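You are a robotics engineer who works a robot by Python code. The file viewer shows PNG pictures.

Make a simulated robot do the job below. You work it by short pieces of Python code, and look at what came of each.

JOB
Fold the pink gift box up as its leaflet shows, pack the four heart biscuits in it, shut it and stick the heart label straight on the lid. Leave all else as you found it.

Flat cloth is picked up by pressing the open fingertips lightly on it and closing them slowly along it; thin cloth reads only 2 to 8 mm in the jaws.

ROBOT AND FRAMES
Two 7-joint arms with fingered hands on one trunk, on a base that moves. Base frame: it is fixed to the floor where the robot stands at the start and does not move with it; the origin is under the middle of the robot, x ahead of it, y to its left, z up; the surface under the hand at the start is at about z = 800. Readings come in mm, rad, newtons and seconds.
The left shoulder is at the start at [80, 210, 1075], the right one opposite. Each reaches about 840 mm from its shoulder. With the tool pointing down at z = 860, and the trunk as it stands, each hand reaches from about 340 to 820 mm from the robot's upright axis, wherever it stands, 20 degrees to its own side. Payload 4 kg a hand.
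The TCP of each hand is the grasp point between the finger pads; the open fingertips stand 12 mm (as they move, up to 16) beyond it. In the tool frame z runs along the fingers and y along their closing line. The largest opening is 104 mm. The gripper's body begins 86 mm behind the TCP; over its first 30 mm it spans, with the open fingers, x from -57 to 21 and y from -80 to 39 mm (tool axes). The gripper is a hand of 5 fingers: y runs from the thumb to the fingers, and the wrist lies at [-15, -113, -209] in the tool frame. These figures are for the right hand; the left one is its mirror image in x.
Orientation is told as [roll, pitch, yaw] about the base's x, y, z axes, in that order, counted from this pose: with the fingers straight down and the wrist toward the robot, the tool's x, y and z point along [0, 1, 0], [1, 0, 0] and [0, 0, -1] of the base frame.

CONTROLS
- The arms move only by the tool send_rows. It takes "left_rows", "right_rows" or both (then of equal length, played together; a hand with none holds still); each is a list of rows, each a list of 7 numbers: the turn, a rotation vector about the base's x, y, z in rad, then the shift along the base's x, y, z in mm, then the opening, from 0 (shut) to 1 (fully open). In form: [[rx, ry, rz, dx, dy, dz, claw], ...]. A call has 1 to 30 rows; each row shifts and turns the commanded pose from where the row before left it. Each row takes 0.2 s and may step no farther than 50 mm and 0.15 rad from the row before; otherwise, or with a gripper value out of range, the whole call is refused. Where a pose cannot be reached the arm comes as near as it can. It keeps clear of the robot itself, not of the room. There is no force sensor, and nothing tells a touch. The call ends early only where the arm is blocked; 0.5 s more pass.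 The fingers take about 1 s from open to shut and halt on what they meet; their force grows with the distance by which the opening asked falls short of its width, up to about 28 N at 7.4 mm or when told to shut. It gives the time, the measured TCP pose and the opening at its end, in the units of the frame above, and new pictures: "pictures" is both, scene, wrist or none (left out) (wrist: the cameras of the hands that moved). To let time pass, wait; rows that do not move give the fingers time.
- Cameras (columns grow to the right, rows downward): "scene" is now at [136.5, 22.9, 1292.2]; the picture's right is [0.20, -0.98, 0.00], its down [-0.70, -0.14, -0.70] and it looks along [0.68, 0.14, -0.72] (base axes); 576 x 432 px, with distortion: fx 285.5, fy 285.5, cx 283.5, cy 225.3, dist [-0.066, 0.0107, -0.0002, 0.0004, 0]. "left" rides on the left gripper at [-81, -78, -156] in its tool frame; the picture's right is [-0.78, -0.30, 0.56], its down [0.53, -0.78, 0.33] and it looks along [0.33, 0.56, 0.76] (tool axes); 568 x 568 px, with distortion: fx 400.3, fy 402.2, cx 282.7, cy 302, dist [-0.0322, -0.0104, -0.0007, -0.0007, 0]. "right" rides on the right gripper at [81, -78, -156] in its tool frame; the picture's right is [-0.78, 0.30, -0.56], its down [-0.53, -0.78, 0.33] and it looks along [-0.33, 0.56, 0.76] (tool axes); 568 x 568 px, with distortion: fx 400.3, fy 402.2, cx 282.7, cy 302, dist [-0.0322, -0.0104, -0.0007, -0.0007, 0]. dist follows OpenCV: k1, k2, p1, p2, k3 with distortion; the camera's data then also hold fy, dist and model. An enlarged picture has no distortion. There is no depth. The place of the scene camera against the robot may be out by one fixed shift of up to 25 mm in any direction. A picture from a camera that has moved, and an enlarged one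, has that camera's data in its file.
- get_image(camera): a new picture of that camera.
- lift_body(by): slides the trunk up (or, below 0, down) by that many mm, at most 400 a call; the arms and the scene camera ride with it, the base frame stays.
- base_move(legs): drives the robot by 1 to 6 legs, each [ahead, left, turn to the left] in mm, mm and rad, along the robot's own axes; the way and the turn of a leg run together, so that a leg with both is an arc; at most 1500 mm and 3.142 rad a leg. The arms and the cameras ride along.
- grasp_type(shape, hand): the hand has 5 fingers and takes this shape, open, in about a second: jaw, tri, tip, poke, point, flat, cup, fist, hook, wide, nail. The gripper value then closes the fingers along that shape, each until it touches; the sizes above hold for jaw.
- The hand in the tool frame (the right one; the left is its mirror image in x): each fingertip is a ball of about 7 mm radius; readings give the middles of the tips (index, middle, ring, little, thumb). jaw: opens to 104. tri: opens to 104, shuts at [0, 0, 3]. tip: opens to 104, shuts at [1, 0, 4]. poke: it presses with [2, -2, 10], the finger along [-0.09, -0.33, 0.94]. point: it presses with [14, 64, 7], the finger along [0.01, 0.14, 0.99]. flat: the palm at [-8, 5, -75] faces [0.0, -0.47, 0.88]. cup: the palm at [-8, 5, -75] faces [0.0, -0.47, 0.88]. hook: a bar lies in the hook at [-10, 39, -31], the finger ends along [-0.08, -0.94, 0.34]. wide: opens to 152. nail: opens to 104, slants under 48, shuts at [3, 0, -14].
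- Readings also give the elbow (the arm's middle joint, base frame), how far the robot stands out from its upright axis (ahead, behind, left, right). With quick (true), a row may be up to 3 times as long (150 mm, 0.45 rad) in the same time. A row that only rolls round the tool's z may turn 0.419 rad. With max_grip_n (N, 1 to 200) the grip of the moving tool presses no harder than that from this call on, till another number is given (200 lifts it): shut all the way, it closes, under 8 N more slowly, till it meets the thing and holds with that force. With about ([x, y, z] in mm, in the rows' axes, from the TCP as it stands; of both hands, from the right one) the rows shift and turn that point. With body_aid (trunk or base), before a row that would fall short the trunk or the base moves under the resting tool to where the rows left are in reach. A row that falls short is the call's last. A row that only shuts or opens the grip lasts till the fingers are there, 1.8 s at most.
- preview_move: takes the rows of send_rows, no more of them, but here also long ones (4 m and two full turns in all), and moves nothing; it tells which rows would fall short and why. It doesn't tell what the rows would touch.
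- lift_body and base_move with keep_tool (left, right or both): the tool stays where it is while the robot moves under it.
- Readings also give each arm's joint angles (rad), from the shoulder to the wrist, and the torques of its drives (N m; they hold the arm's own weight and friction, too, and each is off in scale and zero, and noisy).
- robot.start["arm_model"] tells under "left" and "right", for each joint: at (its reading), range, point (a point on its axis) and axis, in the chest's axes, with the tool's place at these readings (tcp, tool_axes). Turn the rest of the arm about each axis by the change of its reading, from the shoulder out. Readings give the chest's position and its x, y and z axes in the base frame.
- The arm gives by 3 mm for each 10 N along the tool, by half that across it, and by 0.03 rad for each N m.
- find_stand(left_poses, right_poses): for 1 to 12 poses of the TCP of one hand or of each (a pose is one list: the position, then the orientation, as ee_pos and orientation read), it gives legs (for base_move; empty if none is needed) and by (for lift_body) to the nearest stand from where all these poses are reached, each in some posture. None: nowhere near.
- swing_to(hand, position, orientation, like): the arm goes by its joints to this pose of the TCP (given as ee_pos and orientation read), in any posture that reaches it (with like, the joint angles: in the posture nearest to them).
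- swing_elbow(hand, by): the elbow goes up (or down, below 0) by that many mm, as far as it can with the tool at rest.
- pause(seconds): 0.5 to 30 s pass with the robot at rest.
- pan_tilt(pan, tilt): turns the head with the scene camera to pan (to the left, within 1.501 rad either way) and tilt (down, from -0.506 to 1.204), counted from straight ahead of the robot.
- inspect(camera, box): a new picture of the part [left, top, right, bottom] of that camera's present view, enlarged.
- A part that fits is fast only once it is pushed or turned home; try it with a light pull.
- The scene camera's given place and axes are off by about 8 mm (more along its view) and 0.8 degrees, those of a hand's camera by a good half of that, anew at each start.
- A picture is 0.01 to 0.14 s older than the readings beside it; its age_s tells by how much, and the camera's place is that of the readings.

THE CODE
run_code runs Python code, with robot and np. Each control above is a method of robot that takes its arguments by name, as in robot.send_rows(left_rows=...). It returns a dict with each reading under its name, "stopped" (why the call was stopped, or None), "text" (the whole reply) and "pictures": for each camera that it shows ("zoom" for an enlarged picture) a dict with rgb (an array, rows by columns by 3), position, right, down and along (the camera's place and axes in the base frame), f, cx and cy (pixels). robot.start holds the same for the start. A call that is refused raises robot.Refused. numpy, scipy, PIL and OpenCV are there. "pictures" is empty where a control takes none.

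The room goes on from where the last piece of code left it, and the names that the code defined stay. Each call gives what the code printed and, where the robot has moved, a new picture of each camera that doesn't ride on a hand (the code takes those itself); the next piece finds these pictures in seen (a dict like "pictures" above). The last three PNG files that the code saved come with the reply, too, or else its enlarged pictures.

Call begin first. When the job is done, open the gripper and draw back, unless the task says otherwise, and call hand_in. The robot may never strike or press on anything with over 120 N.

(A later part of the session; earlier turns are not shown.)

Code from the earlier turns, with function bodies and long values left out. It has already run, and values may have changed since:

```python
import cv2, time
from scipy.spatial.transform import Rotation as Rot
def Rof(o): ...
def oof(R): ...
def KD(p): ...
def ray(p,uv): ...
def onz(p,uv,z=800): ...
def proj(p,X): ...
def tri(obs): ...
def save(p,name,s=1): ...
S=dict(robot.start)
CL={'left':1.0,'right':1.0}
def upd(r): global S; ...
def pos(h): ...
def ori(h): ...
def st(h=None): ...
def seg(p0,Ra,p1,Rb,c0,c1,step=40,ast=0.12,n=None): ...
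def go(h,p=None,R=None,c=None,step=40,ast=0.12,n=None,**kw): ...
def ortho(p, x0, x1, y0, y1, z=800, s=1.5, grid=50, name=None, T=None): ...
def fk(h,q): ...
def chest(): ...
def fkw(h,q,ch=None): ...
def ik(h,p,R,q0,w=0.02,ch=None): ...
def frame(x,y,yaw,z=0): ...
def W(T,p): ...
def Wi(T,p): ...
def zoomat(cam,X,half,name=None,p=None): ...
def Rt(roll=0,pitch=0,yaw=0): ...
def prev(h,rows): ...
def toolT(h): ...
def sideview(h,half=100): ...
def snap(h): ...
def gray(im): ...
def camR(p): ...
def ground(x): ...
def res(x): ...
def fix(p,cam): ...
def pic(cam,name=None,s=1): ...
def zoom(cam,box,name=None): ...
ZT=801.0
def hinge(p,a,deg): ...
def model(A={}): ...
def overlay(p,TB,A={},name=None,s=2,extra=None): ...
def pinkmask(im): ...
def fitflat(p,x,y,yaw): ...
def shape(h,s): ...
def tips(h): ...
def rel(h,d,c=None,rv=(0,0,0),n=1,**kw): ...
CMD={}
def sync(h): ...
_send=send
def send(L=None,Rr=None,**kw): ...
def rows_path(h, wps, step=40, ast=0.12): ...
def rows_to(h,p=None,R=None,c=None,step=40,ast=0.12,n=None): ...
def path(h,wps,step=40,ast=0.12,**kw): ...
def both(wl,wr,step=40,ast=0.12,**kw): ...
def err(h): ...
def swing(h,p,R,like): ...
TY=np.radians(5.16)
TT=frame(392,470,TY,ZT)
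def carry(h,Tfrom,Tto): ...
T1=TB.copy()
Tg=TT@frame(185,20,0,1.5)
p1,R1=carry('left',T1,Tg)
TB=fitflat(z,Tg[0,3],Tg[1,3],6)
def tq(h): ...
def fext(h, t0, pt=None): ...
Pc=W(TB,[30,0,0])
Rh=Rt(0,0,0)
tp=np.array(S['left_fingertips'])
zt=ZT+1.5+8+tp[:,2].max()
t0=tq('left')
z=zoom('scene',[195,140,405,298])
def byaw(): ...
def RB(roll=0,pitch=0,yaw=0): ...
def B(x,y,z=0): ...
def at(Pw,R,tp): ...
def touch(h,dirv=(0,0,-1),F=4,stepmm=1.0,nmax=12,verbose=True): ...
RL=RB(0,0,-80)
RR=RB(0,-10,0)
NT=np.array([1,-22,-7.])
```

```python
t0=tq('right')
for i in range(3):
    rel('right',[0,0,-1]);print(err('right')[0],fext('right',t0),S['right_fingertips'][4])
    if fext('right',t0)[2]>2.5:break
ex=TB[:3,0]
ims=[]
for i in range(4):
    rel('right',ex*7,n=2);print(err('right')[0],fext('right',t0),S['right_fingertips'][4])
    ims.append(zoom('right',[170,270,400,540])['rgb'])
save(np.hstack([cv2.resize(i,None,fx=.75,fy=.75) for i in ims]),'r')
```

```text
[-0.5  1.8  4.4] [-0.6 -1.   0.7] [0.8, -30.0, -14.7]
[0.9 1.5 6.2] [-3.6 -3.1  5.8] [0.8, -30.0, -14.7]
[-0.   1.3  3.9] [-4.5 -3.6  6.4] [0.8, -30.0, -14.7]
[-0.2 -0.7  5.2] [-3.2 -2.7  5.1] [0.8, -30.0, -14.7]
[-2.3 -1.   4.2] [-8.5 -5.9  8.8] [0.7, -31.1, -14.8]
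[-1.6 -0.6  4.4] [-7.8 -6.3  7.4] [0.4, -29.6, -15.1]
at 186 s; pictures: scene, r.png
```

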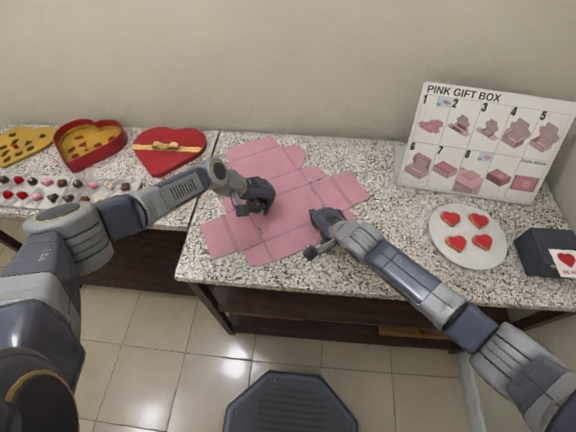

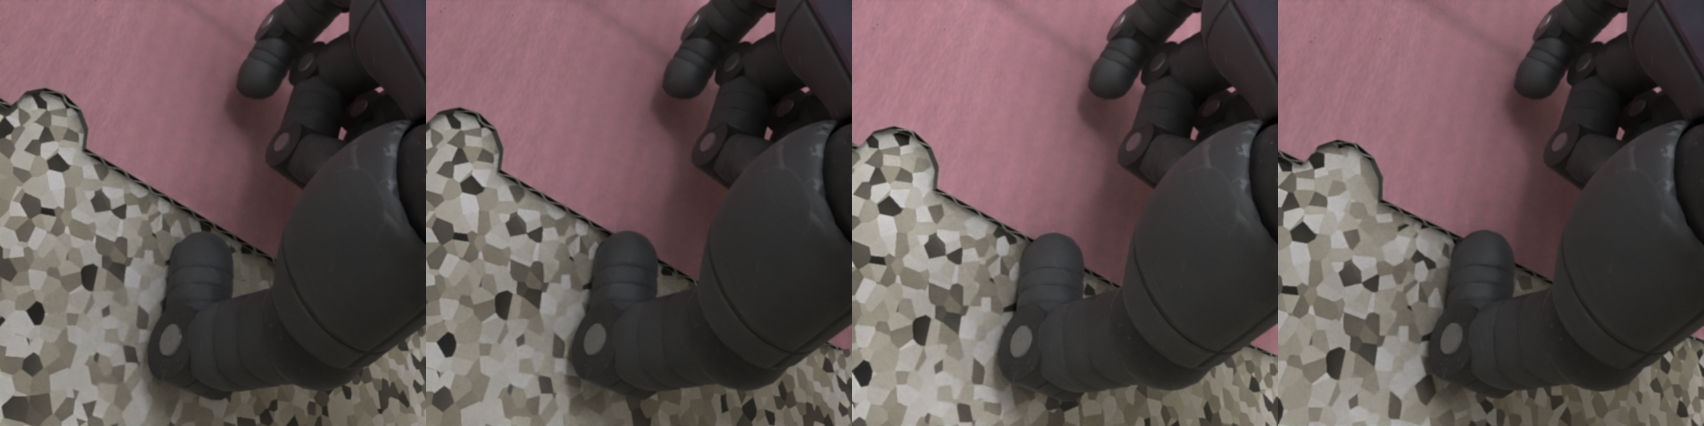

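```python
th=tips('right')[4];print(th)
p=pic('left','l');print(proj(p,th))
zoomat('left',th,50,'z',p);
```

```text
[534.1 437.8 807.8]
[[504.8  51.7]]
at 186 s; pictures: l.png, z.png
```

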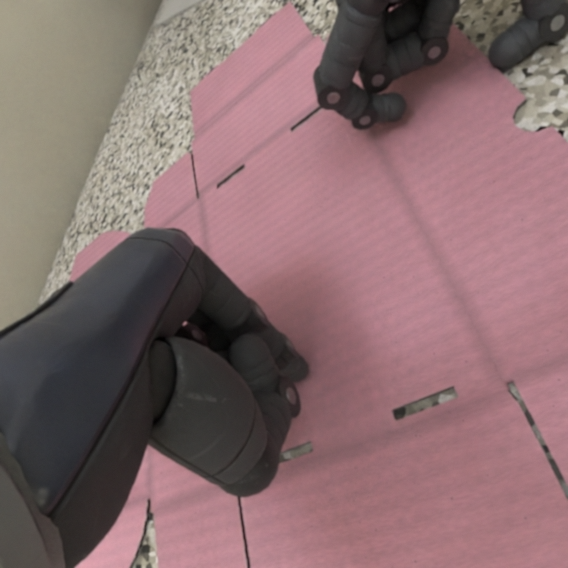

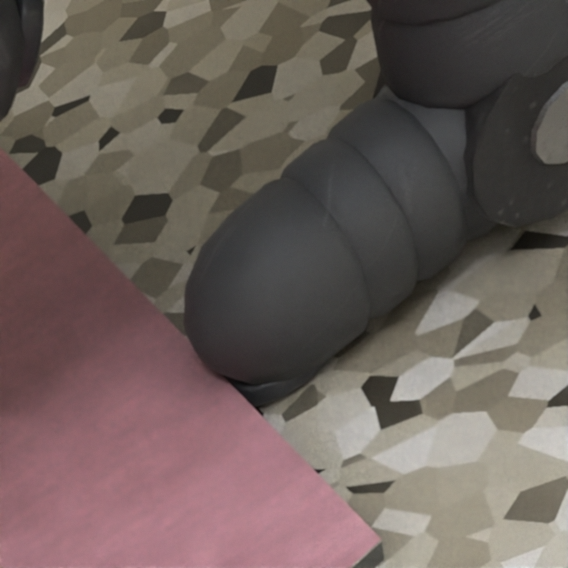

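```python
ims=[]
for d in [(1.5,4),(1.5,3),(1.5,4),(2,5)]:
    rel('right',ex*d[0]+[0,0,d[1]],n=2);print(err('right')[0],fext('right',t0),tips('right')[4])
    ims.append(zoomat('left',th,70)['rgb'])
save(np.hstack([cv2.resize(i,None,fx=.7,fy=.7) for i in ims]),'r')
```

```text
[0.2 0.6 2.1] [-2.4 -3.3 -1.3] [535.4 440.7 808.7]
[ 0.1 -0.2  2. ] [ 0.6 -0.8 -4.4] [538.2 440.  811.6]
[-1.4  1.3  3.2] [ 0.8  0.4 -2.8] [538.  442.3 816.7]
[0.6 2.3 1.6] [ 0.7  0.6 -2.6] [541.7 444.3 820.2]
at 190 s; pictures: scene, r.png
```

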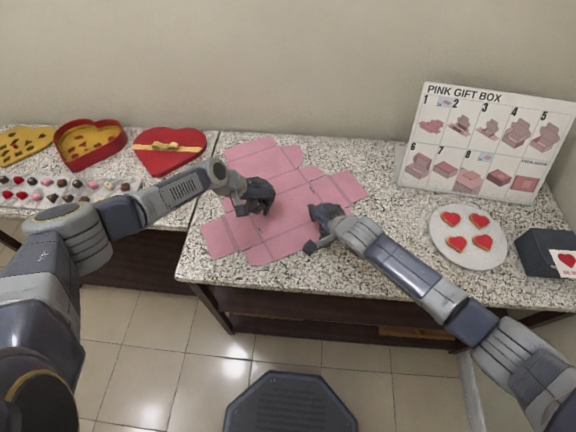

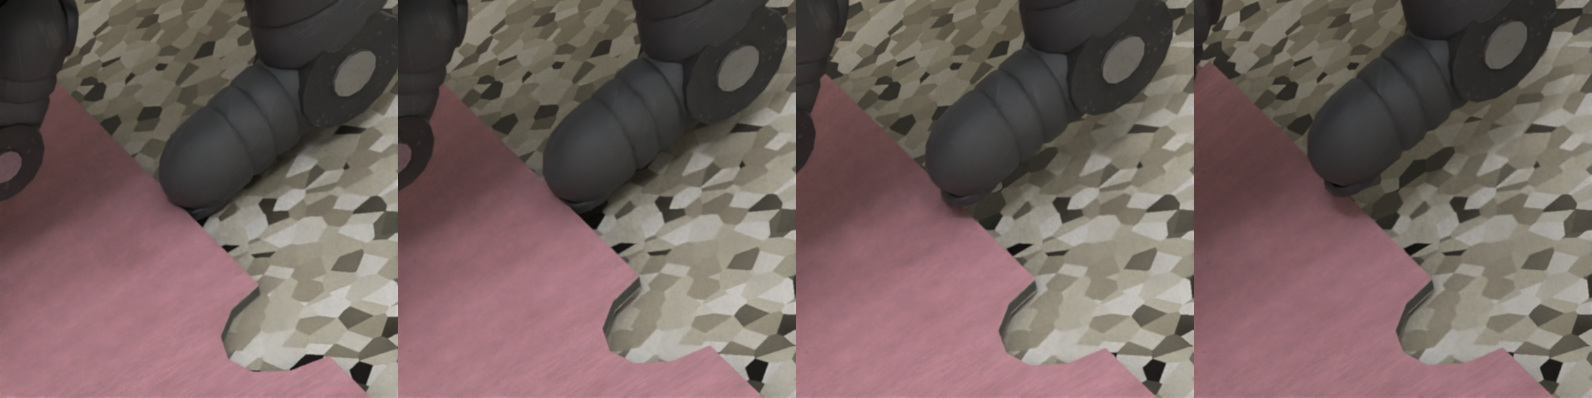

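```python
both([(CMD['left'][0]+[0,0,40],),(at(B(20,260,150),RL,[0,0,0]),)],[(CMD['right'][0]+[0,0,40],),(B(-200,-230,150),)])
z=zoom('scene',[185,125,395,283]);TB=fitflat(z,TB[0,3],TB[1,3],35);overlay(z,TB,name='o');st()
```

```text
[628.7 554.8] 36.941332786242434 457.039794921875
left [501.  779.9 954.3] [-0.005, -0.002, -0.842] gap 0.1 q [1.14, 1.33, -1.74, 1.32, 1.91, -0.91, -0.96] elb [146.0, 928.2, 1227.2]
right [569.7 249.1 951.3] [0.0, -0.174, 0.556] gap 45.2 q [1.23, 0.95, -1.58, 1.63, 1.01, -0.78, -0.08] elb [195.4, -0.9, 1122.8]
at 192 s; pictures: scene, o.png
```

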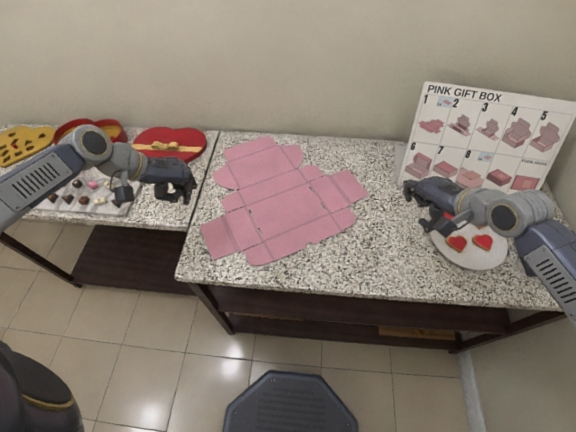

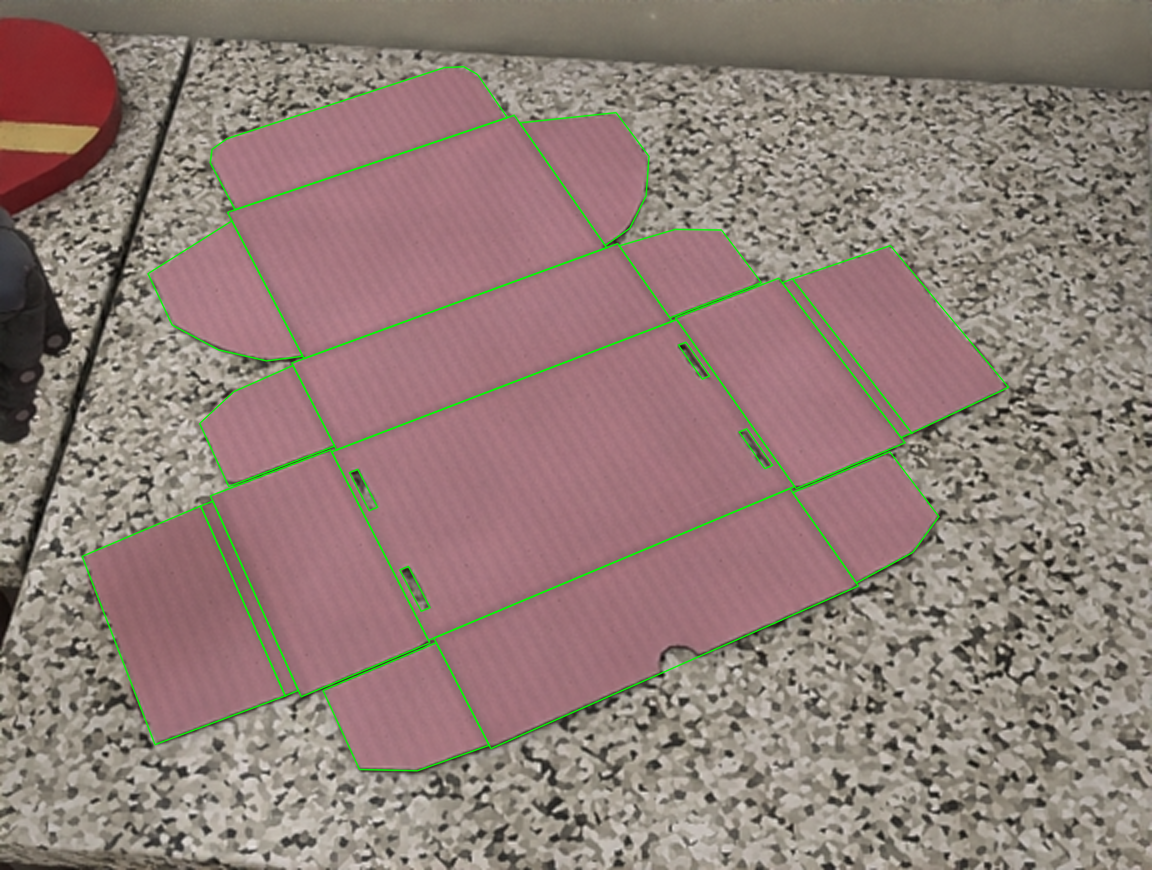

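```python
Tg=TT@frame(185,20,0,1.5)
M=Tg@np.linalg.inv(TB);piv=np.linalg.solve(np.eye(2)-M[:2,:2],M[:2,3]);piv=np.r_[piv,ZT+1.5];print(piv,Wi(TB,piv))
NI=np.array([1.5,26,-5.5])
RR=RB(0,8,0)
def rotabout(c,deg):
    return hinge(c,[0,0,1],deg)
P0=at(B(76,-225,-1.5),RR,NI)
wps=[(P0+[0,0,60],RR),(P0,RR)]
print(prev('right',rows_path('right',wps)))
print(ik('right',P0,RR,S['right_joint angles'])[:3])
```

```text
[516.8 625.9 802.5] [-46.7 124.1   0. ]
right hand would fall short: row 7, 8, 9, 10 (row 7: joint 4 at its end (1 is at the shoulder); short by 37.0 mm and 0.035 rad; no clear posture reaches the last pose from here; it does with the base 100.0 mm ahead and 0.0 to the left and the trunk moved by -300.0; with body_aid the robot looks for a place from which the rows are in reach)
right fingertips at the last pose, as now bent (base frame): [[829.0, 425.0, 810.0], [811.0, 399.0, 848.0], [819.0, 385.0, 856.0], [827.0, 376.0, 863.0], [781.0, 389.0, 820.0]]
(array([-0.1,  1.1, -1.1,  0. ,  1.5, -0.5, -0.7]), np.float64(65.71689185325387), np.float64(0.22616925889423256))
at 192 s; pictures: scene
```

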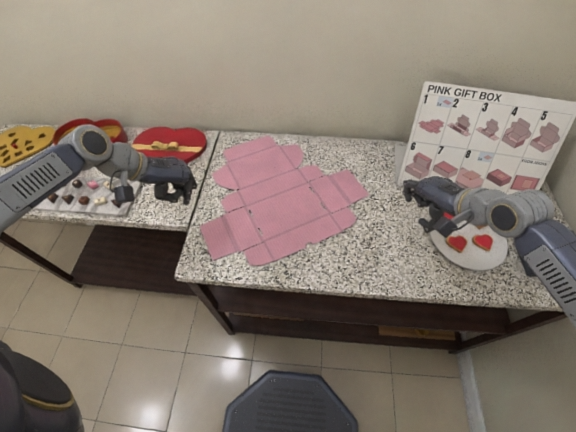

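```python
both([([450,760,1100],Rt(0,0,-40))],[([480,200,1100],Rt(0,0,30))])
r=upd(robot.base_move(legs=[[65,30,0]]));print(S['robot x, y, heading'],S['stands out'])
r=upd(robot.lift_body(by=-110));sync('left');sync('right');st();print(S['chest position'])
r=upd(robot.pan_tilt(pan=0.05,tilt=1.0))
z=zoom('scene',[150,90,430,300]);TB=fitflat(z,TB[0,3],TB[1,3],37);overlay(z,TB,name='o');
```

```text
[68.0, 467.5, 0.097] [531.0, 270.0, 571.0, 568.0]
left [510.6 794.4 990.1] [-0.007, 0.001, -0.606] gap 0.1 q [1.35, 1.7, -1.62, 1.76, 1.92, -0.89, -0.39] elb [146.2, 981.2, 1222.7]
right [541.7 238.3 993.3] [-0.002, 0.003, 0.609] gap 45.2 q [1.37, 1.32, -1.31, 1.95, 1.42, -1.25, 0.0] elb [234.7, -18.7, 1105.1]
[71.2, 466.9, 1185.2]
[629.2 554.8] 36.98119593903393 454.25537109375
at 198 s; pictures: scene, o.png
```

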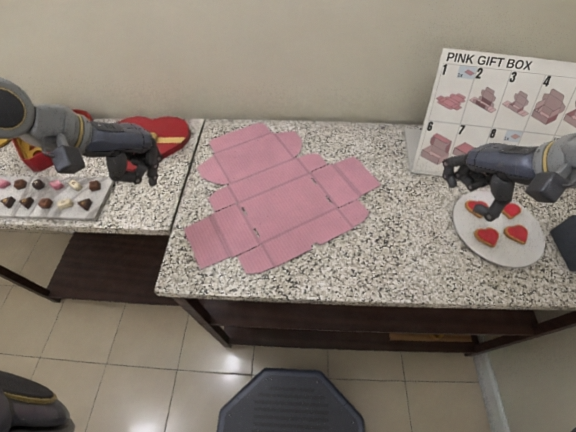

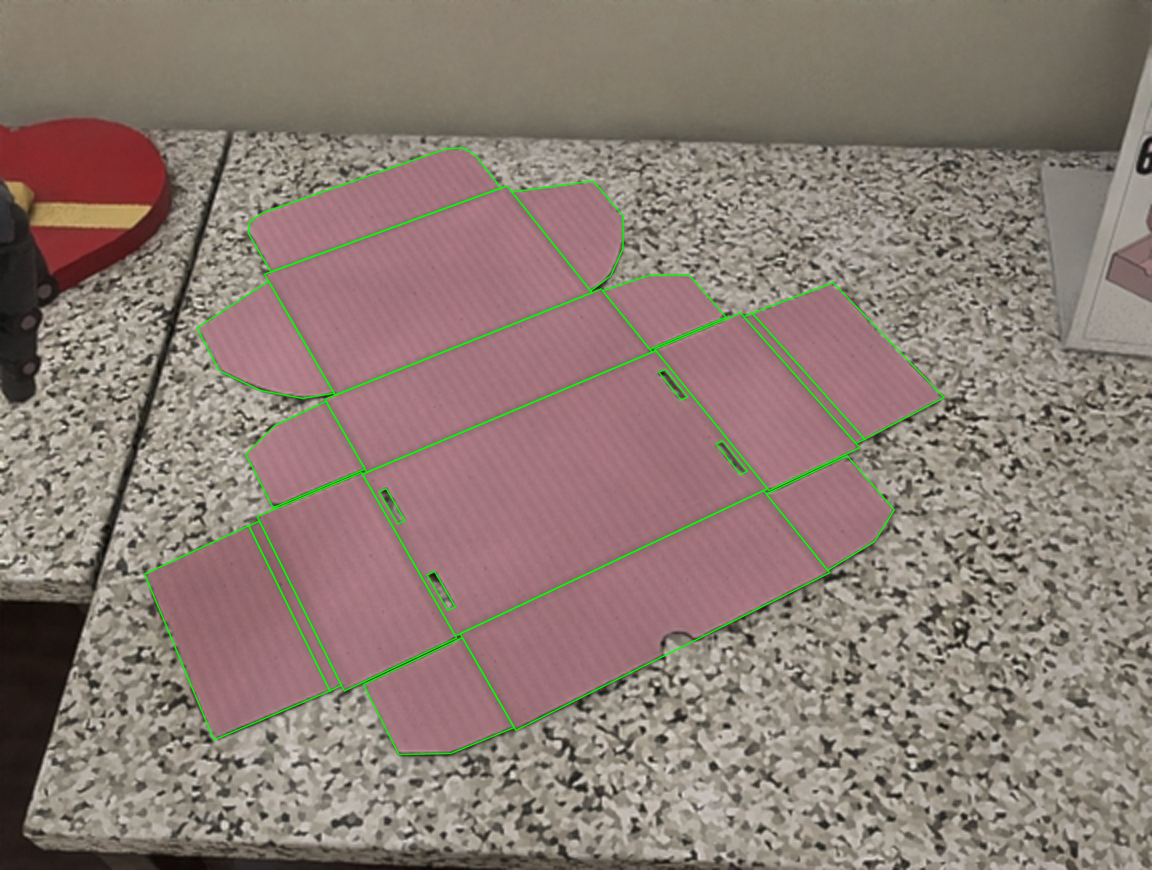

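```python
Tg=TT@frame(190,20,0,1.5)
M=Tg@np.linalg.inv(TB);piv=np.linalg.solve(np.eye(2)-M[:2,:2],M[:2,3]);piv=np.r_[piv,ZT+1.5];print(piv,Wi(TB,piv))
RL=Rt(0,0,-60)
go('left',at(piv+[0,0,60],RL,[-1,0,3]),RL);go('left',at(piv+[0,0,11],RL,[-1,0,3]),step=20);touch('left',F=3)
RR=RB(0,8,0)
P0=at(B(76,-225,1.5),RR,NI)
print(prev('right',rows_path('right',[(P0+[0,0,60],RR),(P0,RR)])))
path('right',[(P0+[0,0,60],RR)]);go('right',P0,step=20);st()
touch('right',F=2.5)
print(tips('right')[[0,4]])
pic('right','r');
```

```text
[520.5 618.2 802.5] [-48.7 116.1   0. ]
0 [521.3 618.8 815.5] [ 1.4 -0.8 -1.1] [-0.   0.4 -0.2]
1 [521.3 618.8 814.5] [ 0.4 -1.2 -0.7] [-0.2  1.5  4.2]
right hand would fall short: row 11 (row 11: joint 4 at its end (1 is at the shoulder); short by 11.0 mm and 0.0 rad; the last pose is in reach with the trunk moved by -50.0 mm; with body_aid the robot looks for a place from which the rows are in reach)
right fingertips at the last pose, as now bent (base frame): [[831.0, 424.0, 811.0], [814.0, 399.0, 849.0], [822.0, 385.0, 857.0], [829.0, 375.0, 864.0], [784.0, 388.0, 821.0]]
left [520.5 617.5 813.2] [0.001, 0.001, -0.954] gap 0.1 q [0.85, 1.37, -1.99, 1.66, 1.49, -0.55, -0.26] elb [286.2, 931.6, 1134.6]
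right [802.9 405.3 810.2] [0.002, 0.14, 0.649] gap 45.2 q [-0.02, 1.31, -1.16, 0.04, 1.46, -0.9, -0.64] elb [459.1, 279.4, 1096.3]
0 [805.  403.7 801.2] [-1.5  1.2  8.3] [-1.1 -0.3  1.1]
1 [805.  403.7 800.2] [-0.2  1.1  8.3] [-0.8 -0.6  0.7]
2 [805.  403.7 799.2] [-0.   0.6  6.3] [-0.7 -0.5  0.9]
3 [805.  403.7 798.2] [-1.7  0.6  6.8] [-0.9 -0.5  1. ]
4 [805.  403.7 797.2] [-1.3 -0.5  6.7] [-1.  -0.5  1. ]
5 [805.  403.7 796.2] [-1.4  0.8  8.2] [-0.5 -0.4  1.1]
6 [805.  403.7 795.2] [-0.8  0.5  8.2] [-0.3 -0.2  0.1]
7 [805.  403.7 794.2] [-0.9  0.5  7.4] [-0.8 -0.6  1.2]
8 [805.  403.7 793.2] [-1.7  1.   7.9] [-0.6 -0.4  0.8]
9 [805.  403.7 792.2] [-2.1  1.2  8.7] [-0.5 -0.4  0.9]
10 [805.  403.7 791.2] [-2.6 -0.9  7.3] [-0.6 -0.4  0.9]
11 [805.  403.7 790.2] [-2.1  1.3  7. ] [-0.5 -0.4  1. ]
[[827.7 425.7 806.8]
 [780.6 388.9 815.5]]
at 214 s; pictures: scene, r.png
```

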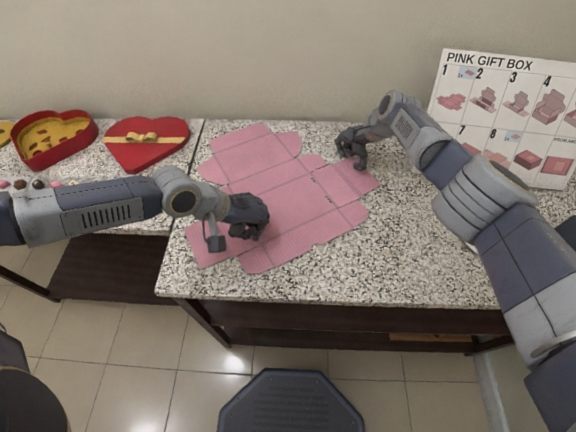

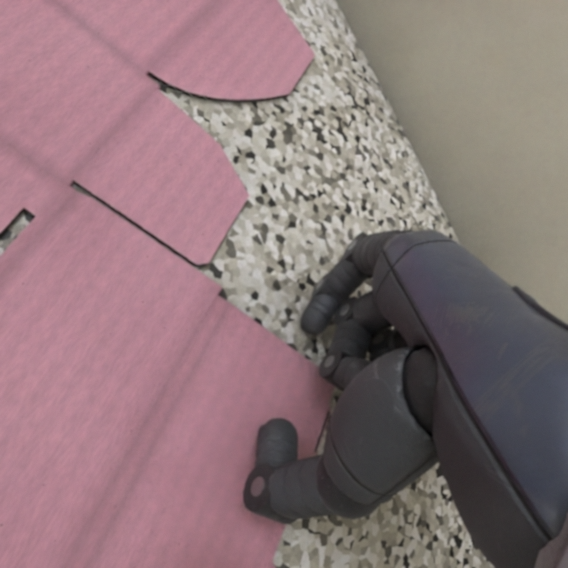

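```python
CMD['right'][0]=CMD['right'][0]+np.array([-1.3,0.6,7.6])
ex=TB[:3,0]
rel('right',-ex*4);print(err('right'))
touch('right',F=2.5,nmax=4);print(S['right_fingertips'][0],tips('right')[0])
t0=tq('right')
ims=[]
for i in range(3):
    rel('right',-ex*6,n=2);print(err('right')[0],fext('right',t0),S['right_fingertips'][0])
    ims.append(zoom('right',[200,240,400,440])['rgb'])
save(np.hstack([cv2.resize(i,None,fx=.75,fy=.75) for i in ims]),'r')
```

```text
(array([ 2.7,  1.2, -1.2]), array([ 0.2, -0.3,  0.4]))
0 [800.5 401.9 796.8] [ 2.6  0.9 -0.5] [-0.   0.5  1. ]
1 [800.5 401.9 795.8] [2.8 1.2 0.6] [0.4 0.8 1.9]
2 [800.5 401.9 794.8] [3.2 1.4 2.3] [1.3 1.3 2. ]
3 [800.5 401.9 793.8] [3.  1.4 2.8] [1.2 0.9 4. ]
[1.1, 29.2, -13.9] [827.3 422.7 806.7]
[1.8 1.5 3.3] [ 2.1  0.9 -0.6] [1.2, 30.8, -14.9]
[2.1 2.5 3.4] [ 2.8  1.6 -1.7] [1.5, 30.6, -13.7]
[2.8 1.8 3.2] [ 1.7  1.6 -1.1] [1.3, 28.8, -13.9]
at 220 s; pictures: scene, r.png
```

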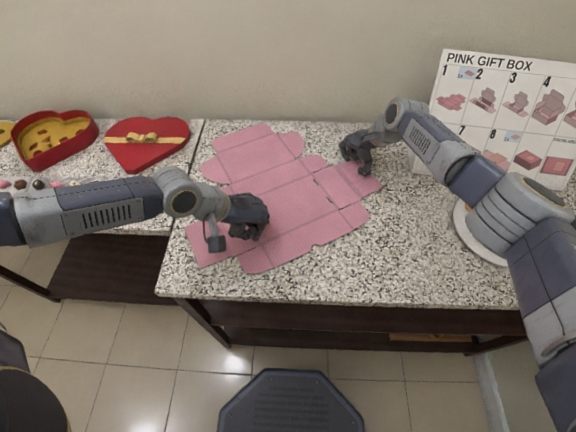

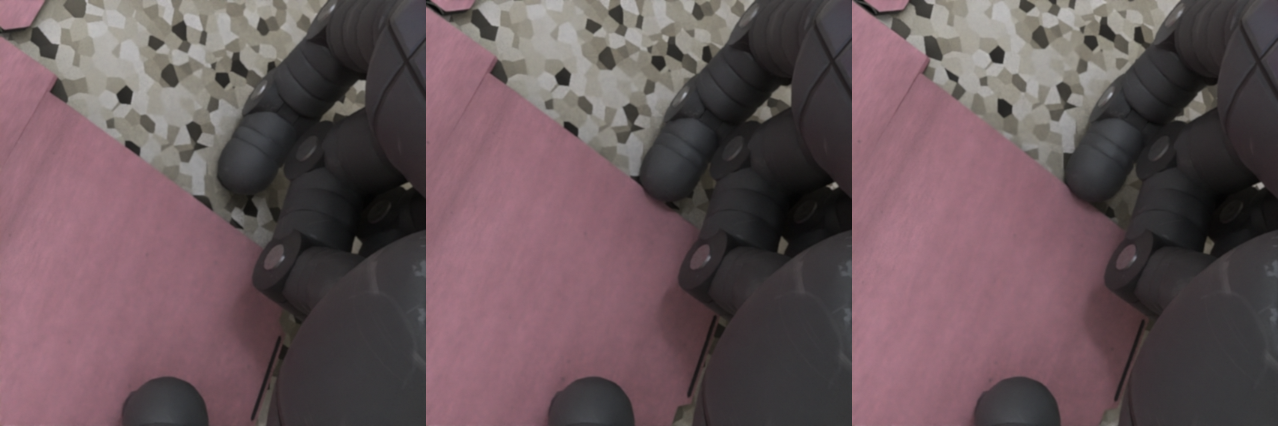

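```python
def arc(h,c,axis,deg,stepdeg=2,turn=True):
    n=int(np.ceil(abs(deg)/stepdeg));w=[]
    for i in range(1,n+1):
        M=hinge(c,axis,deg*i/n);w.append((W(M,CMD[h][0]),M[:3,:3]@CMD[h][1] if turn else None,None,1))
    return w
path('right',arc('right',piv,[0,0,1],-30,1.5));print(err('right'),fext('right',t0))
z=zoom('scene',[150,90,430,300]);overlay(z,Tg,name='o');pic('right','r');
```

```text
(array([1.5, 0.7, 3.2]), array([ 0. , -0.8,  0. ])) [ 4.4  0.4 -7.2]
at 224 s; pictures: scene, o.png, r.png
```

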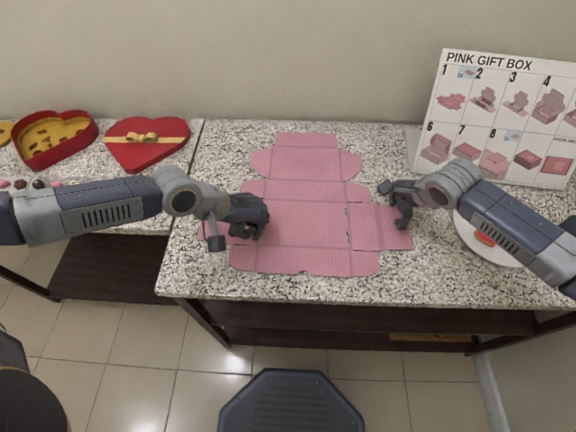

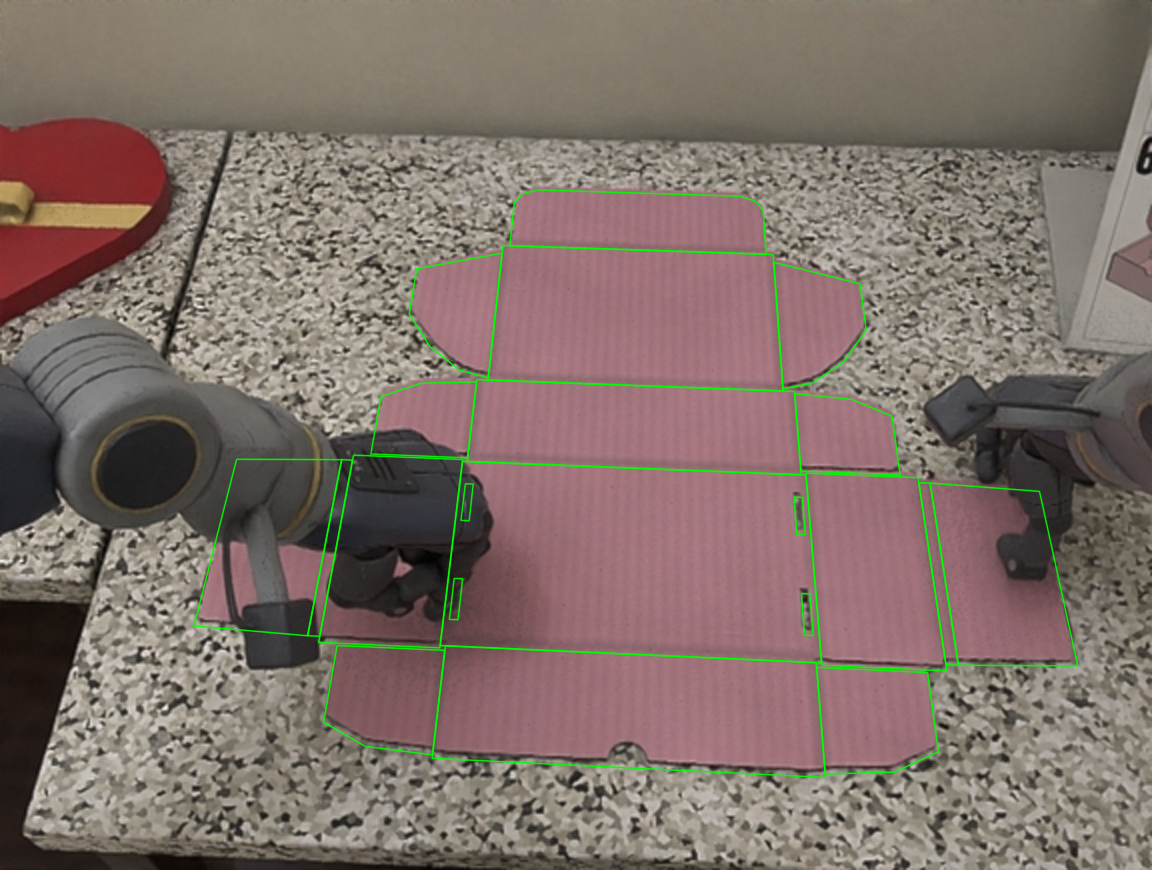

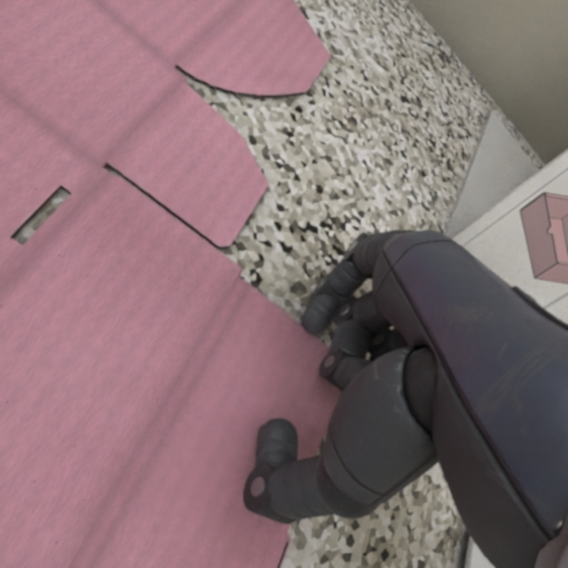

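```python
rel('right',TT[:3,0]*5)
both([(CMD['left'][0]+[0,0,40],),(W(TT,[180,330,170]),)],[(CMD['right'][0]+[0,0,60],),(W(TT,[120,-260,170]),Rt(0,0,20))])
z=zoom('scene',[170,110,430,305]);TB=fitflat(z,Tg[0,3],Tg[1,3],5.2)
def hold(h,x,y,R,F=10,tp=None,zc=9.5,hi=60):
    tp=np.array(S[h+'_fingertips'][0]) if tp is None else tp
    go(h,at(B(x,y,hi),R,tp),R);go(h,at(B(x,y,zc),R,tp),step=20);return touch(h,F=F,stepmm=1.3)
RL=RB(0,0,-80)
hold('left',10,-25,RL,F=11)
RR=RB(0,-5,0);NT=np.array([1,-25,-6.5])
go('right',at(B(-146,-25,70),RR,NT),RR);go('right',at(B(-146,-25,0),RR,NT),step=25);st('right')
touch('right',F=2.5);print(tips('right')[[0,4]])
t0=tq('right');ex=TB[:3,0]
for i in range(8):
    rel('right',ex*2);f=fext('right',t0);print(err('right')[0],f,S['right_fingertips'][4],Wi(TB,tips('right')[4]))
    if -f@ex>7:break
zoomat('left',tips('right')[4],70,'l');zoom('right',[170,300,400,530],'r');
```

```text
[583.6 506.3] 5.117145679026326 656.0650634765625
0 [598.9 483.6 813.8] [ 1.2 -1.7  1. ] [-0.3  0.4  0.7]
1 [598.9 483.6 812.5] [ 1.3 -2.   2. ] [-0.7  0.7  4.2]
2 [598.9 483.6 811.2] [ 2.2 -2.9  2.9] [0.1 0.5 8. ]
3 [598.9 483.6 809.9] [ 2.2 -2.9  4. ] [ 1.1 -0.2  8.8]
4 [598.9 483.6 808.6] [ 2.4 -3.1  5.3] [-0.6 -1.2 11.8]
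right [466.3 469.4 798.5] [-0.005, -0.09, 0.09] gap 44.4 q [0.62, 0.74, -1.94, 1.92, -0.05, -1.51, 1.46] elb [337.3, 148.8, 974.6]
0 [465.9 469.6 797.2] [1.3 0.2 0.1] [-0.5 -0.2  1. ]
1 [465.9 469.6 796.2] [ 0.1  1.4 -0.3] [-0.5 -0.2  0.9]
2 [465.9 469.6 795.2] [1.  0.9 0.1] [-0.1  0.2  2.5]
3 [465.9 469.6 794.2] [0.7 0.4 1. ] [-0.4  0.7  3.7]
[[495.6 473.1 811.6]
 [435.8 469.3 807.7]]
[-0.9  1.9  2.2] [-1.8 -0.3  4. ] [1.4, -31.3, -13.7] [-151.7  -22.6    4.8]
[-1.9  1.8  1.3] [-3.8 -1.4  3.9] [1.2, -30.8, -14.9] [-150.2  -22.8    5.3]
[-2.3  3.   1.5] [-4.  -1.9  3.8] [1.2, -30.8, -14.9] [-148.5  -21.6    5.5]
[-1.2  0.9  0.8] [-3.4 -2.1  2.6] [0.9, -29.0, -14.4] [-143.8  -24.1    4.4]
[-1.1  2.2  1.3] [-4.3 -1.7  4.2] [1.2, -30.2, -15.0] [-142.8  -22.6    5.4]
[-3.4  2.5  1.5] [-5.7 -2.3  4.4] [0.7, -30.0, -15.4] [-142.9  -22.6    6. ]
[-2.6  1.4  2.1] [-8.  -3.4  5.5] [0.7, -30.0, -15.4] [-140.2  -23.7    6.7]
at 245 s; pictures: scene, l.png, r.png
```

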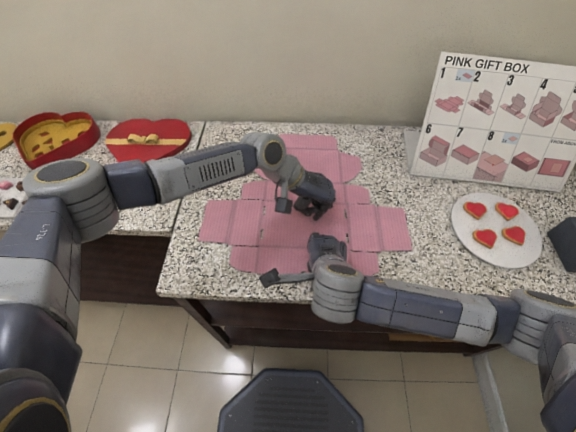

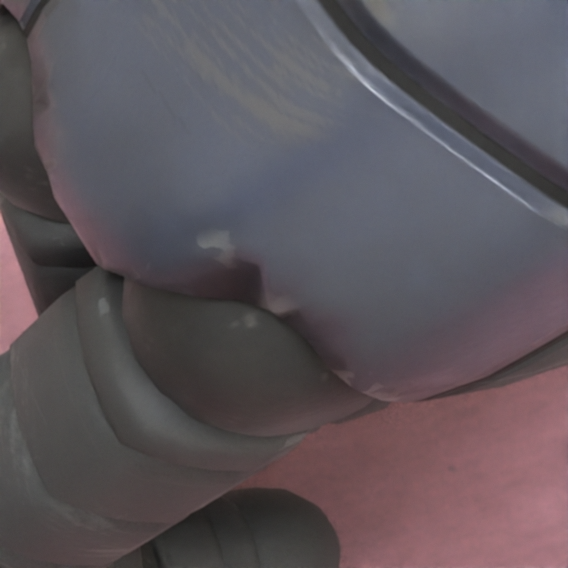

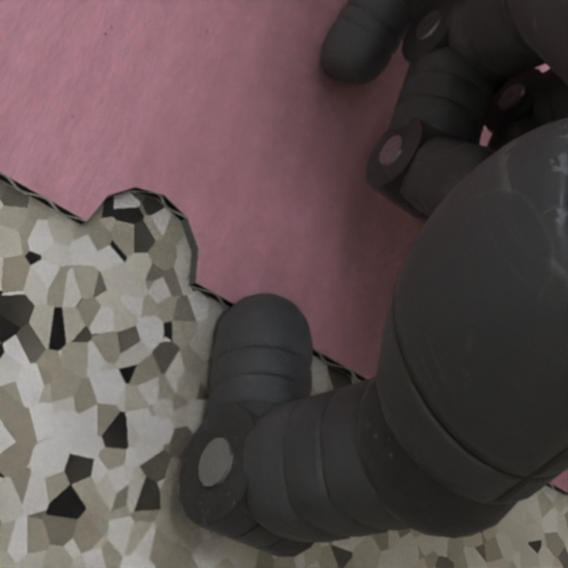

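```python
ims=[]
rel('right',ex*1.5)
for dx,dz in [(1,4),(1,4),(1.5,5),(2.5,7)]:
    rel('right',ex*dx+[0,0,dz],n=2);print(err('right')[0],fext('right',t0),Wi(TB,tips('right')[4]))
    ims.append(zoom('right',[140,280,400,540])['rgb'])
save(np.hstack([cv2.resize(i,None,fx=.7,fy=.7) for i in ims]),'r')
```

```text
[-1.5  1.  -3.1] [-6.3 -1.5 -2. ] [-138.   -22.5    4.3]
[-3.9  2.2 -2. ] [-7.  -1.3 -2.3] [-139.1  -22.7    8. ]
[ 0.3 -0.4 -2.1] [-0.2 -0.8 -3. ] [-130.7  -25.3   14.3]
[ 0.4  1.3 -0.5] [-1.3 -1.2 -1.8] [-130.   -24.3   23.2]
at 249 s; pictures: scene, r.png
```

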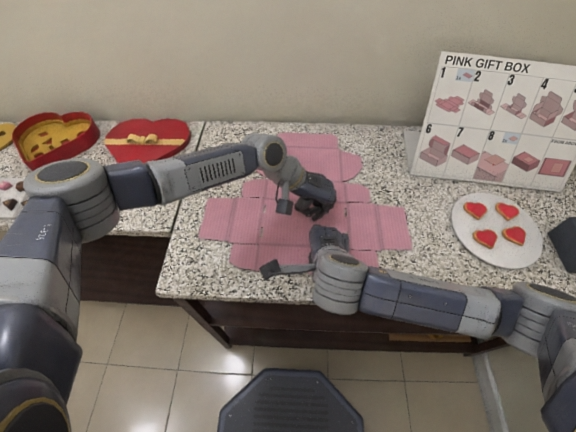

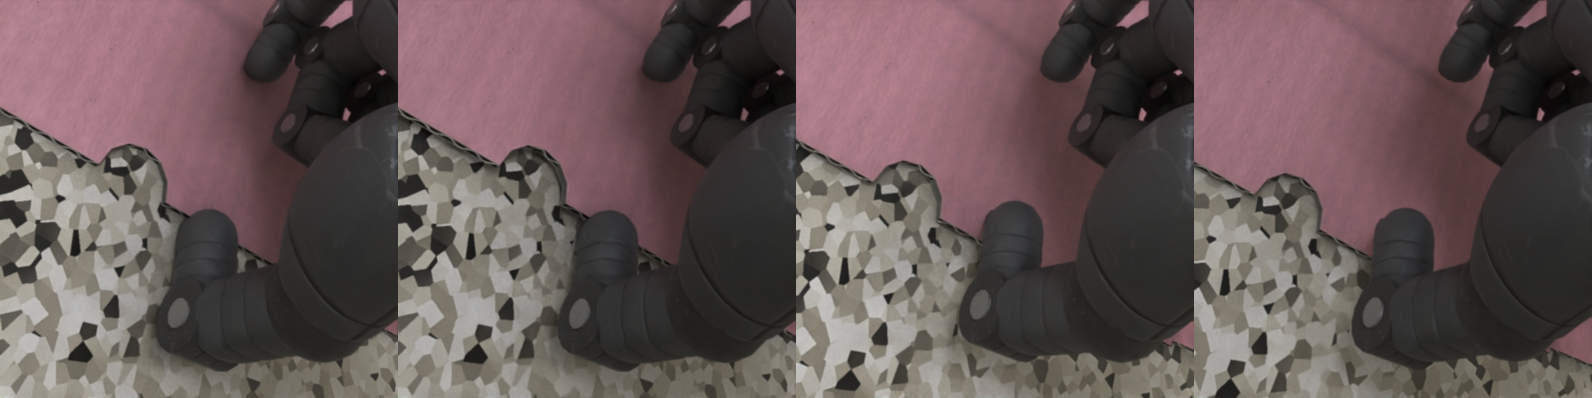

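```python
both([(CMD['left'][0]+[0,0,50],),(W(TT,[180,270,170]),Rt(0,0,-30))],[(CMD['right'][0]+[0,0,50],),(W(TT,[120,-230,170]),Rt(0,0,20))])
r=upd(robot.base_move(legs=[[-115,0,0]]));sync('left');sync('right');print(S['robot x, y, heading'])
shape('left','nail');go('left',c=0.43,n=3)
z=zoom('scene',[170,90,410,270]);TB=fitflat(z,TB[0,3],TB[1,3],5.2)
RR=RB(0,8,0);NIr=np.array([1.5,26,-5.5]);NIl=NIr*[-1,1,1]
both([(at(B(76,222,60),RR,NIl),RR)],[(at(B(76,-222,60),RR,NIr),RR)])
both([(at(B(76,222,0),RR,NIl),RR)],[(at(B(76,-222,0),RR,NIr),RR)],step=20);st()
touch('left',F=2.5);print(tips('left')[0]);touch('right',F=2.5);print(tips('right')[0])
```

```text
[-41.5, 456.4, 0.099]
[590.1 505.5] 4.656173000653558 559.5286865234375
left [619.6 729.2 801.4] [-0.003, 0.135, 0.083] gap 44.5 q [0.4, 1.36, -1.88, 0.74, 1.41, -0.73, 0.49] elb [265.9, 827.5, 1135.2]
right [656.3 286.8 800.5] [0.001, 0.142, 0.086] gap 43.7 q [0.48, 1.18, -1.43, 0.76, 1.01, -0.9, 0.39] elb [304.1, 134.0, 1074.7]
0 [621.2 732.3 799.7] [-1.4 -2.7  1.2] [-0.5  0.   0.2]
1 [621.2 732.3 798.7] [-0.4 -1.9 -0.3] [-0.1  0.2  0.1]
2 [621.2 732.3 797.7] [-0.7 -0.9  0.6] [-0.7  0.1  0.8]
3 [621.2 732.3 796.7] [ 1.  -1.  -0.3] [-0.3  0.6  0.8]
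4 [621.2 732.3 795.7] [ 1.4 -0.5  0.4] [-0.2 -0.2  1.5]
5 [621.2 732.3 794.7] [0.7 0.  1.9] [-0.5 -1.2  3.7]
[651.4 733.5 806.6]
0 [657.5 286.8 799.7] [-0.  -0.9 -0.6] [-0.5 -0.2  0.4]
1 [657.5 286.8 798.7] [-0.2 -1.8 -0.8] [-0.6  0.2  1.5]
2 [657.5 286.8 797.7] [ 0.3 -1.8 -0.9] [-0.5  0.   0.8]
3 [657.5 286.8 796.7] [ 0.3 -1.6  0. ] [ 0.1 -0.6  1.4]
4 [657.5 286.8 795.7] [ 0.5 -1.6  0.7] [-0.1 -1.1  2.8]
[689.  288.7 806.4]
at 269 s; pictures: scene, 305_zoom.png
```

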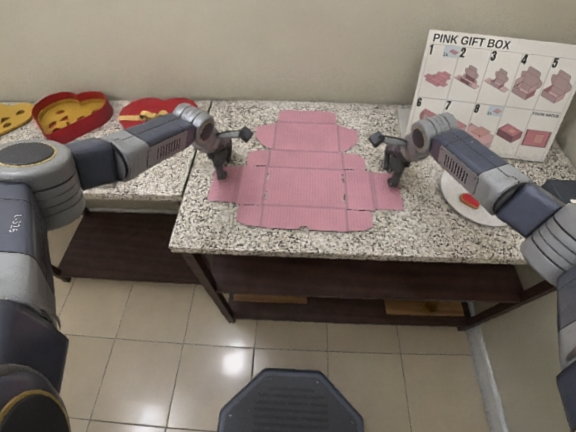

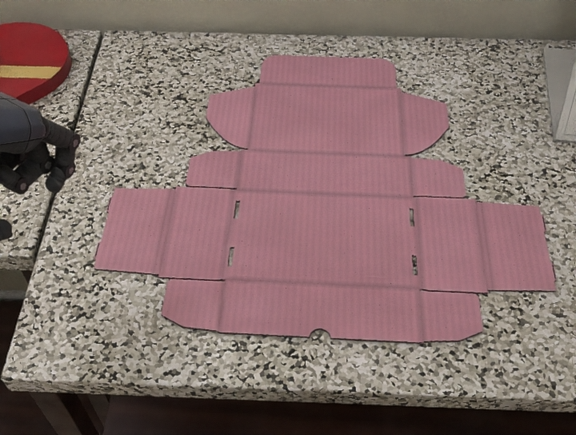

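```python
print(Wi(TT,TB[:3,3]))
d=-TT[:3,0]*178
both([(CMD['left'][0]+d,None,None,24)],[(CMD['right'][0]+d,None,None,24)]);print(err('left'),err('right'))
d=TT[:3,0]*5
both([(CMD['left'][0]+d,),(CMD['left'][0]+d+[0,0,50],),(W(TT,[100,340,170]),Rt(0,0,-30))],[(CMD['right'][0]+d,),(CMD['right'][0]+d+[0,0,50],),(W(TT,[60,-300,170]),Rt(0,0,30))])
z=zoom('scene',[140,110,440,335]);Tg=TT@frame(35,20,0,1.5);TB=fitflat(z,Tg[0,3],Tg[1,3],5.2);overlay(z,TB,name='o');print(Wi(TT,TB[:3,3]))
```

```text
[200.5  17.5   1.5]
(array([ 0.2, -1.9,  1.7]), array([-0.1, -0.7,  0.1])) (array([-0.8, -0.4,  2. ]), array([ 0.2, -0.3,  0.1]))
[426.6 492.4] 4.395315559174353 971.9764404296875
[36.5 19.2  1.5]
at 276 s; pictures: scene, o.png
```

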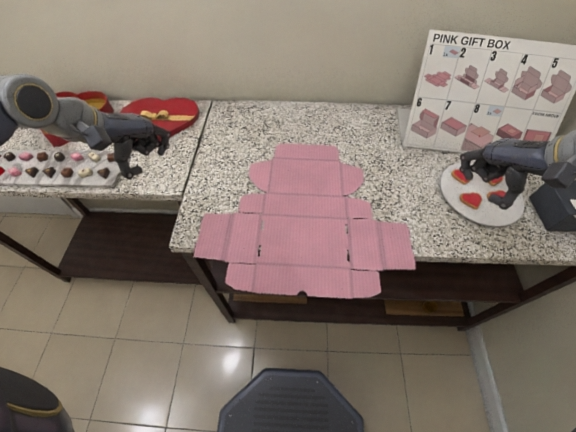

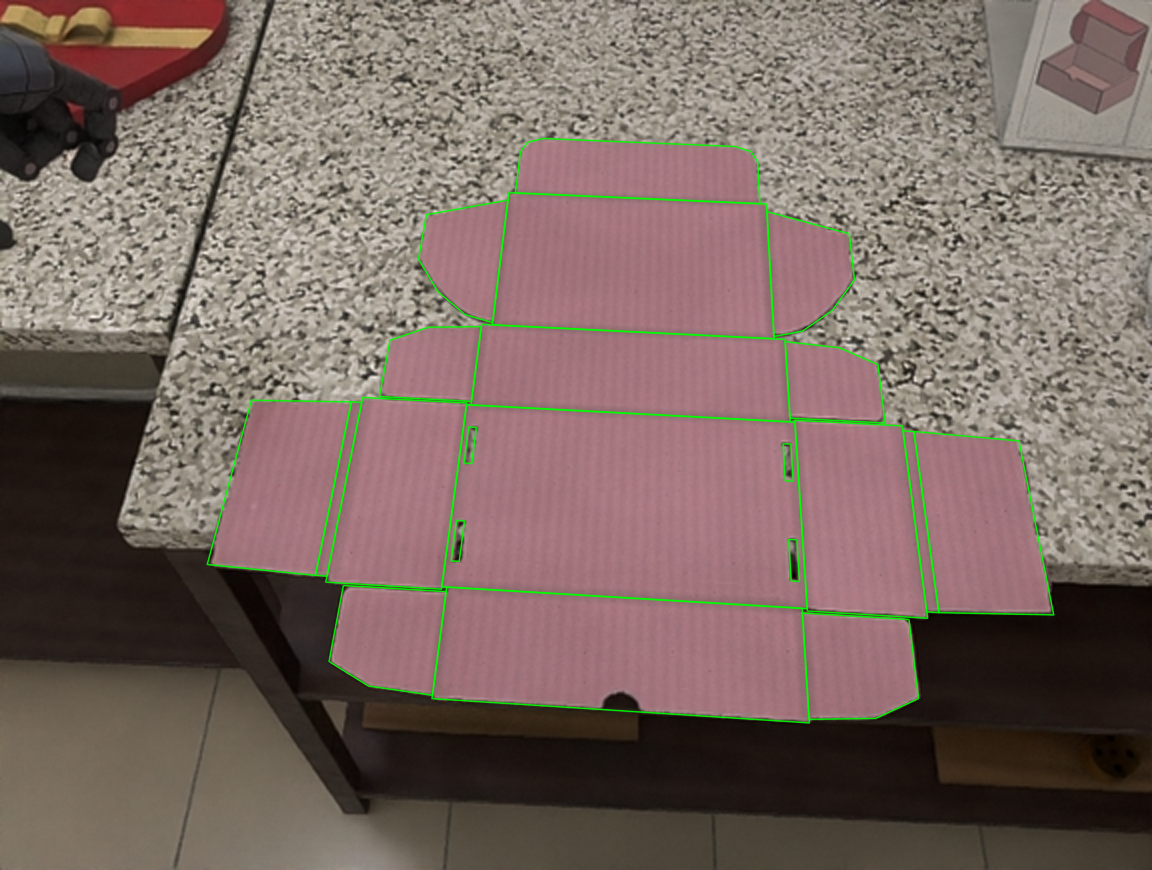

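```python
r=upd(robot.base_move(legs=[[-120,0,0]]));sync('left');sync('right');print(S['robot x, y, heading'])
r=upd(robot.pan_tilt(pan=0.02,tilt=0.9))
shape('left','poke');shape('right','point');print(S['right_fingertips'])
z=zoom('scene',[160,110,420,305]);TB=fitflat(z,TB[0,3],TB[1,3],4.4)
hold('left',20,0,RB(0,0,-80),F=11)
PT={'right':np.array([12.6,63,0.5]),'left':np.array([-12.6,63,0.5])}
def fw(th,r,off=8.5):
    a=np.radians(th);return np.array([-66.5-r*np.cos(a)-off*np.sin(a),r*np.sin(a)-off*np.cos(a)])
def fwp(th,y=-30,r=52,yaw=22):
    R=RB(0,np.interp(th,[30,130],[-52,-22]),yaw);x,z=fw(th,r)
    return (at(B(x,y,z),R,PT['right']),R,None)
p0,R0_,_=fwp(-15)
pre=p0-TB[:3,0]*45
w=[(pre+[0,-60,170],R0_),(pre,R0_),(p0,R0_)]+[fwp(t) for t in range(-10,131,10)]
print(prev('right',rows_path('right',w)[:30]))
```

```text
[-163.6, 443.1, 0.101]
[[13.7, 65.8, -1.6], [-10.4, -8.0, -55.2], [-25.4, -11.1, -56.9], [-38.5, -11.3, -60.8], [17.5, 32.7, -26.5]]
[427.1 491.3] 4.51824657722823 852.3900146484375
0 [449.1 493.4 813.3] [ 2.  -2.4  0.5] [ 0.6 -0.6  1.1]
1 [449.1 493.4 812. ] [ 1.7 -2.3  1.5] [-0.6 -0.6  3.3]
2 [449.1 493.4 810.7] [ 1.9 -2.4  2.6] [-2.5 -0.6  5.5]
3 [449.1 493.4 809.4] [ 2.9 -1.9  4. ] [-0.7 -0.4  7. ]
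4 [449.1 493.4 808.1] [ 2.9 -1.9  5.1] [-2.2  1.2 10.7]
5 [449.1 493.4 806.8] [ 2.8 -1.6  6.8] [-2.2  0.4 11.7]
every row is in reach
right fingertips at the last pose, as now bent (base frame): [[390.0, 459.0, 848.0], [323.0, 399.0, 876.0], [326.0, 384.0, 880.0], [331.0, 372.0, 882.0], [352.0, 445.0, 861.0]]
at 289 s; pictures: scene, 328_zoom.png
```

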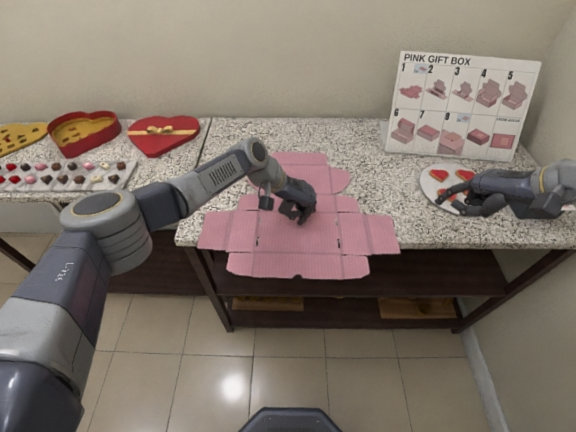

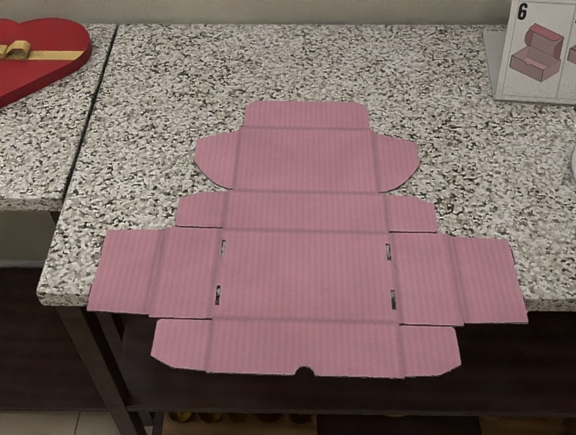

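```python
path('right',w[:3]);st('right');t0=tq('right')
path('right',[fwp(t) for t in range(-10,41,5)]);print(err('right'),Wi(TB,tips('right')[0]))
z=zoom('scene',[190,160,400,318]);a=overlay(z,TB,{'F':40},s=1.3)
path('right',[fwp(t) for t in range(45,91,5)]);print(err('right'),Wi(TB,tips('right')[0]));t1=tq('right')
z=zoom('scene',[190,160,400,318]);b=overlay(z,TB,{'F':90},s=1.3)
path('right',[fwp(t) for t in range(80,19,-10)]+[(fwp(20)[0]+[-60,-60,20],)])
z=zoom('scene',[190,160,400,318]);c=overlay(z,TB,{'F':60},s=1.3)
save(np.hstack([a,b]),'a');save(c,'c')
```

```text
right [284.4 421.5 732.1] [0.005, -0.906, 0.463] gap 0.0 q [1.45, -0.66, -0.58, 1.36, 1.48, -1.15, -2.38] elb [-117.3, 433.9, 959.0]
(array([-0.5, -0.2,  0.6]), array([-0.1, -0.2,  0.2])) [-113.7  -29.    26.7]
(array([-1.5, -0.4, -0.2]), array([0.1, 0. , 0.2])) [-76.4 -28.3  56.9]
at 302 s; pictures: scene, a.png, c.png
```

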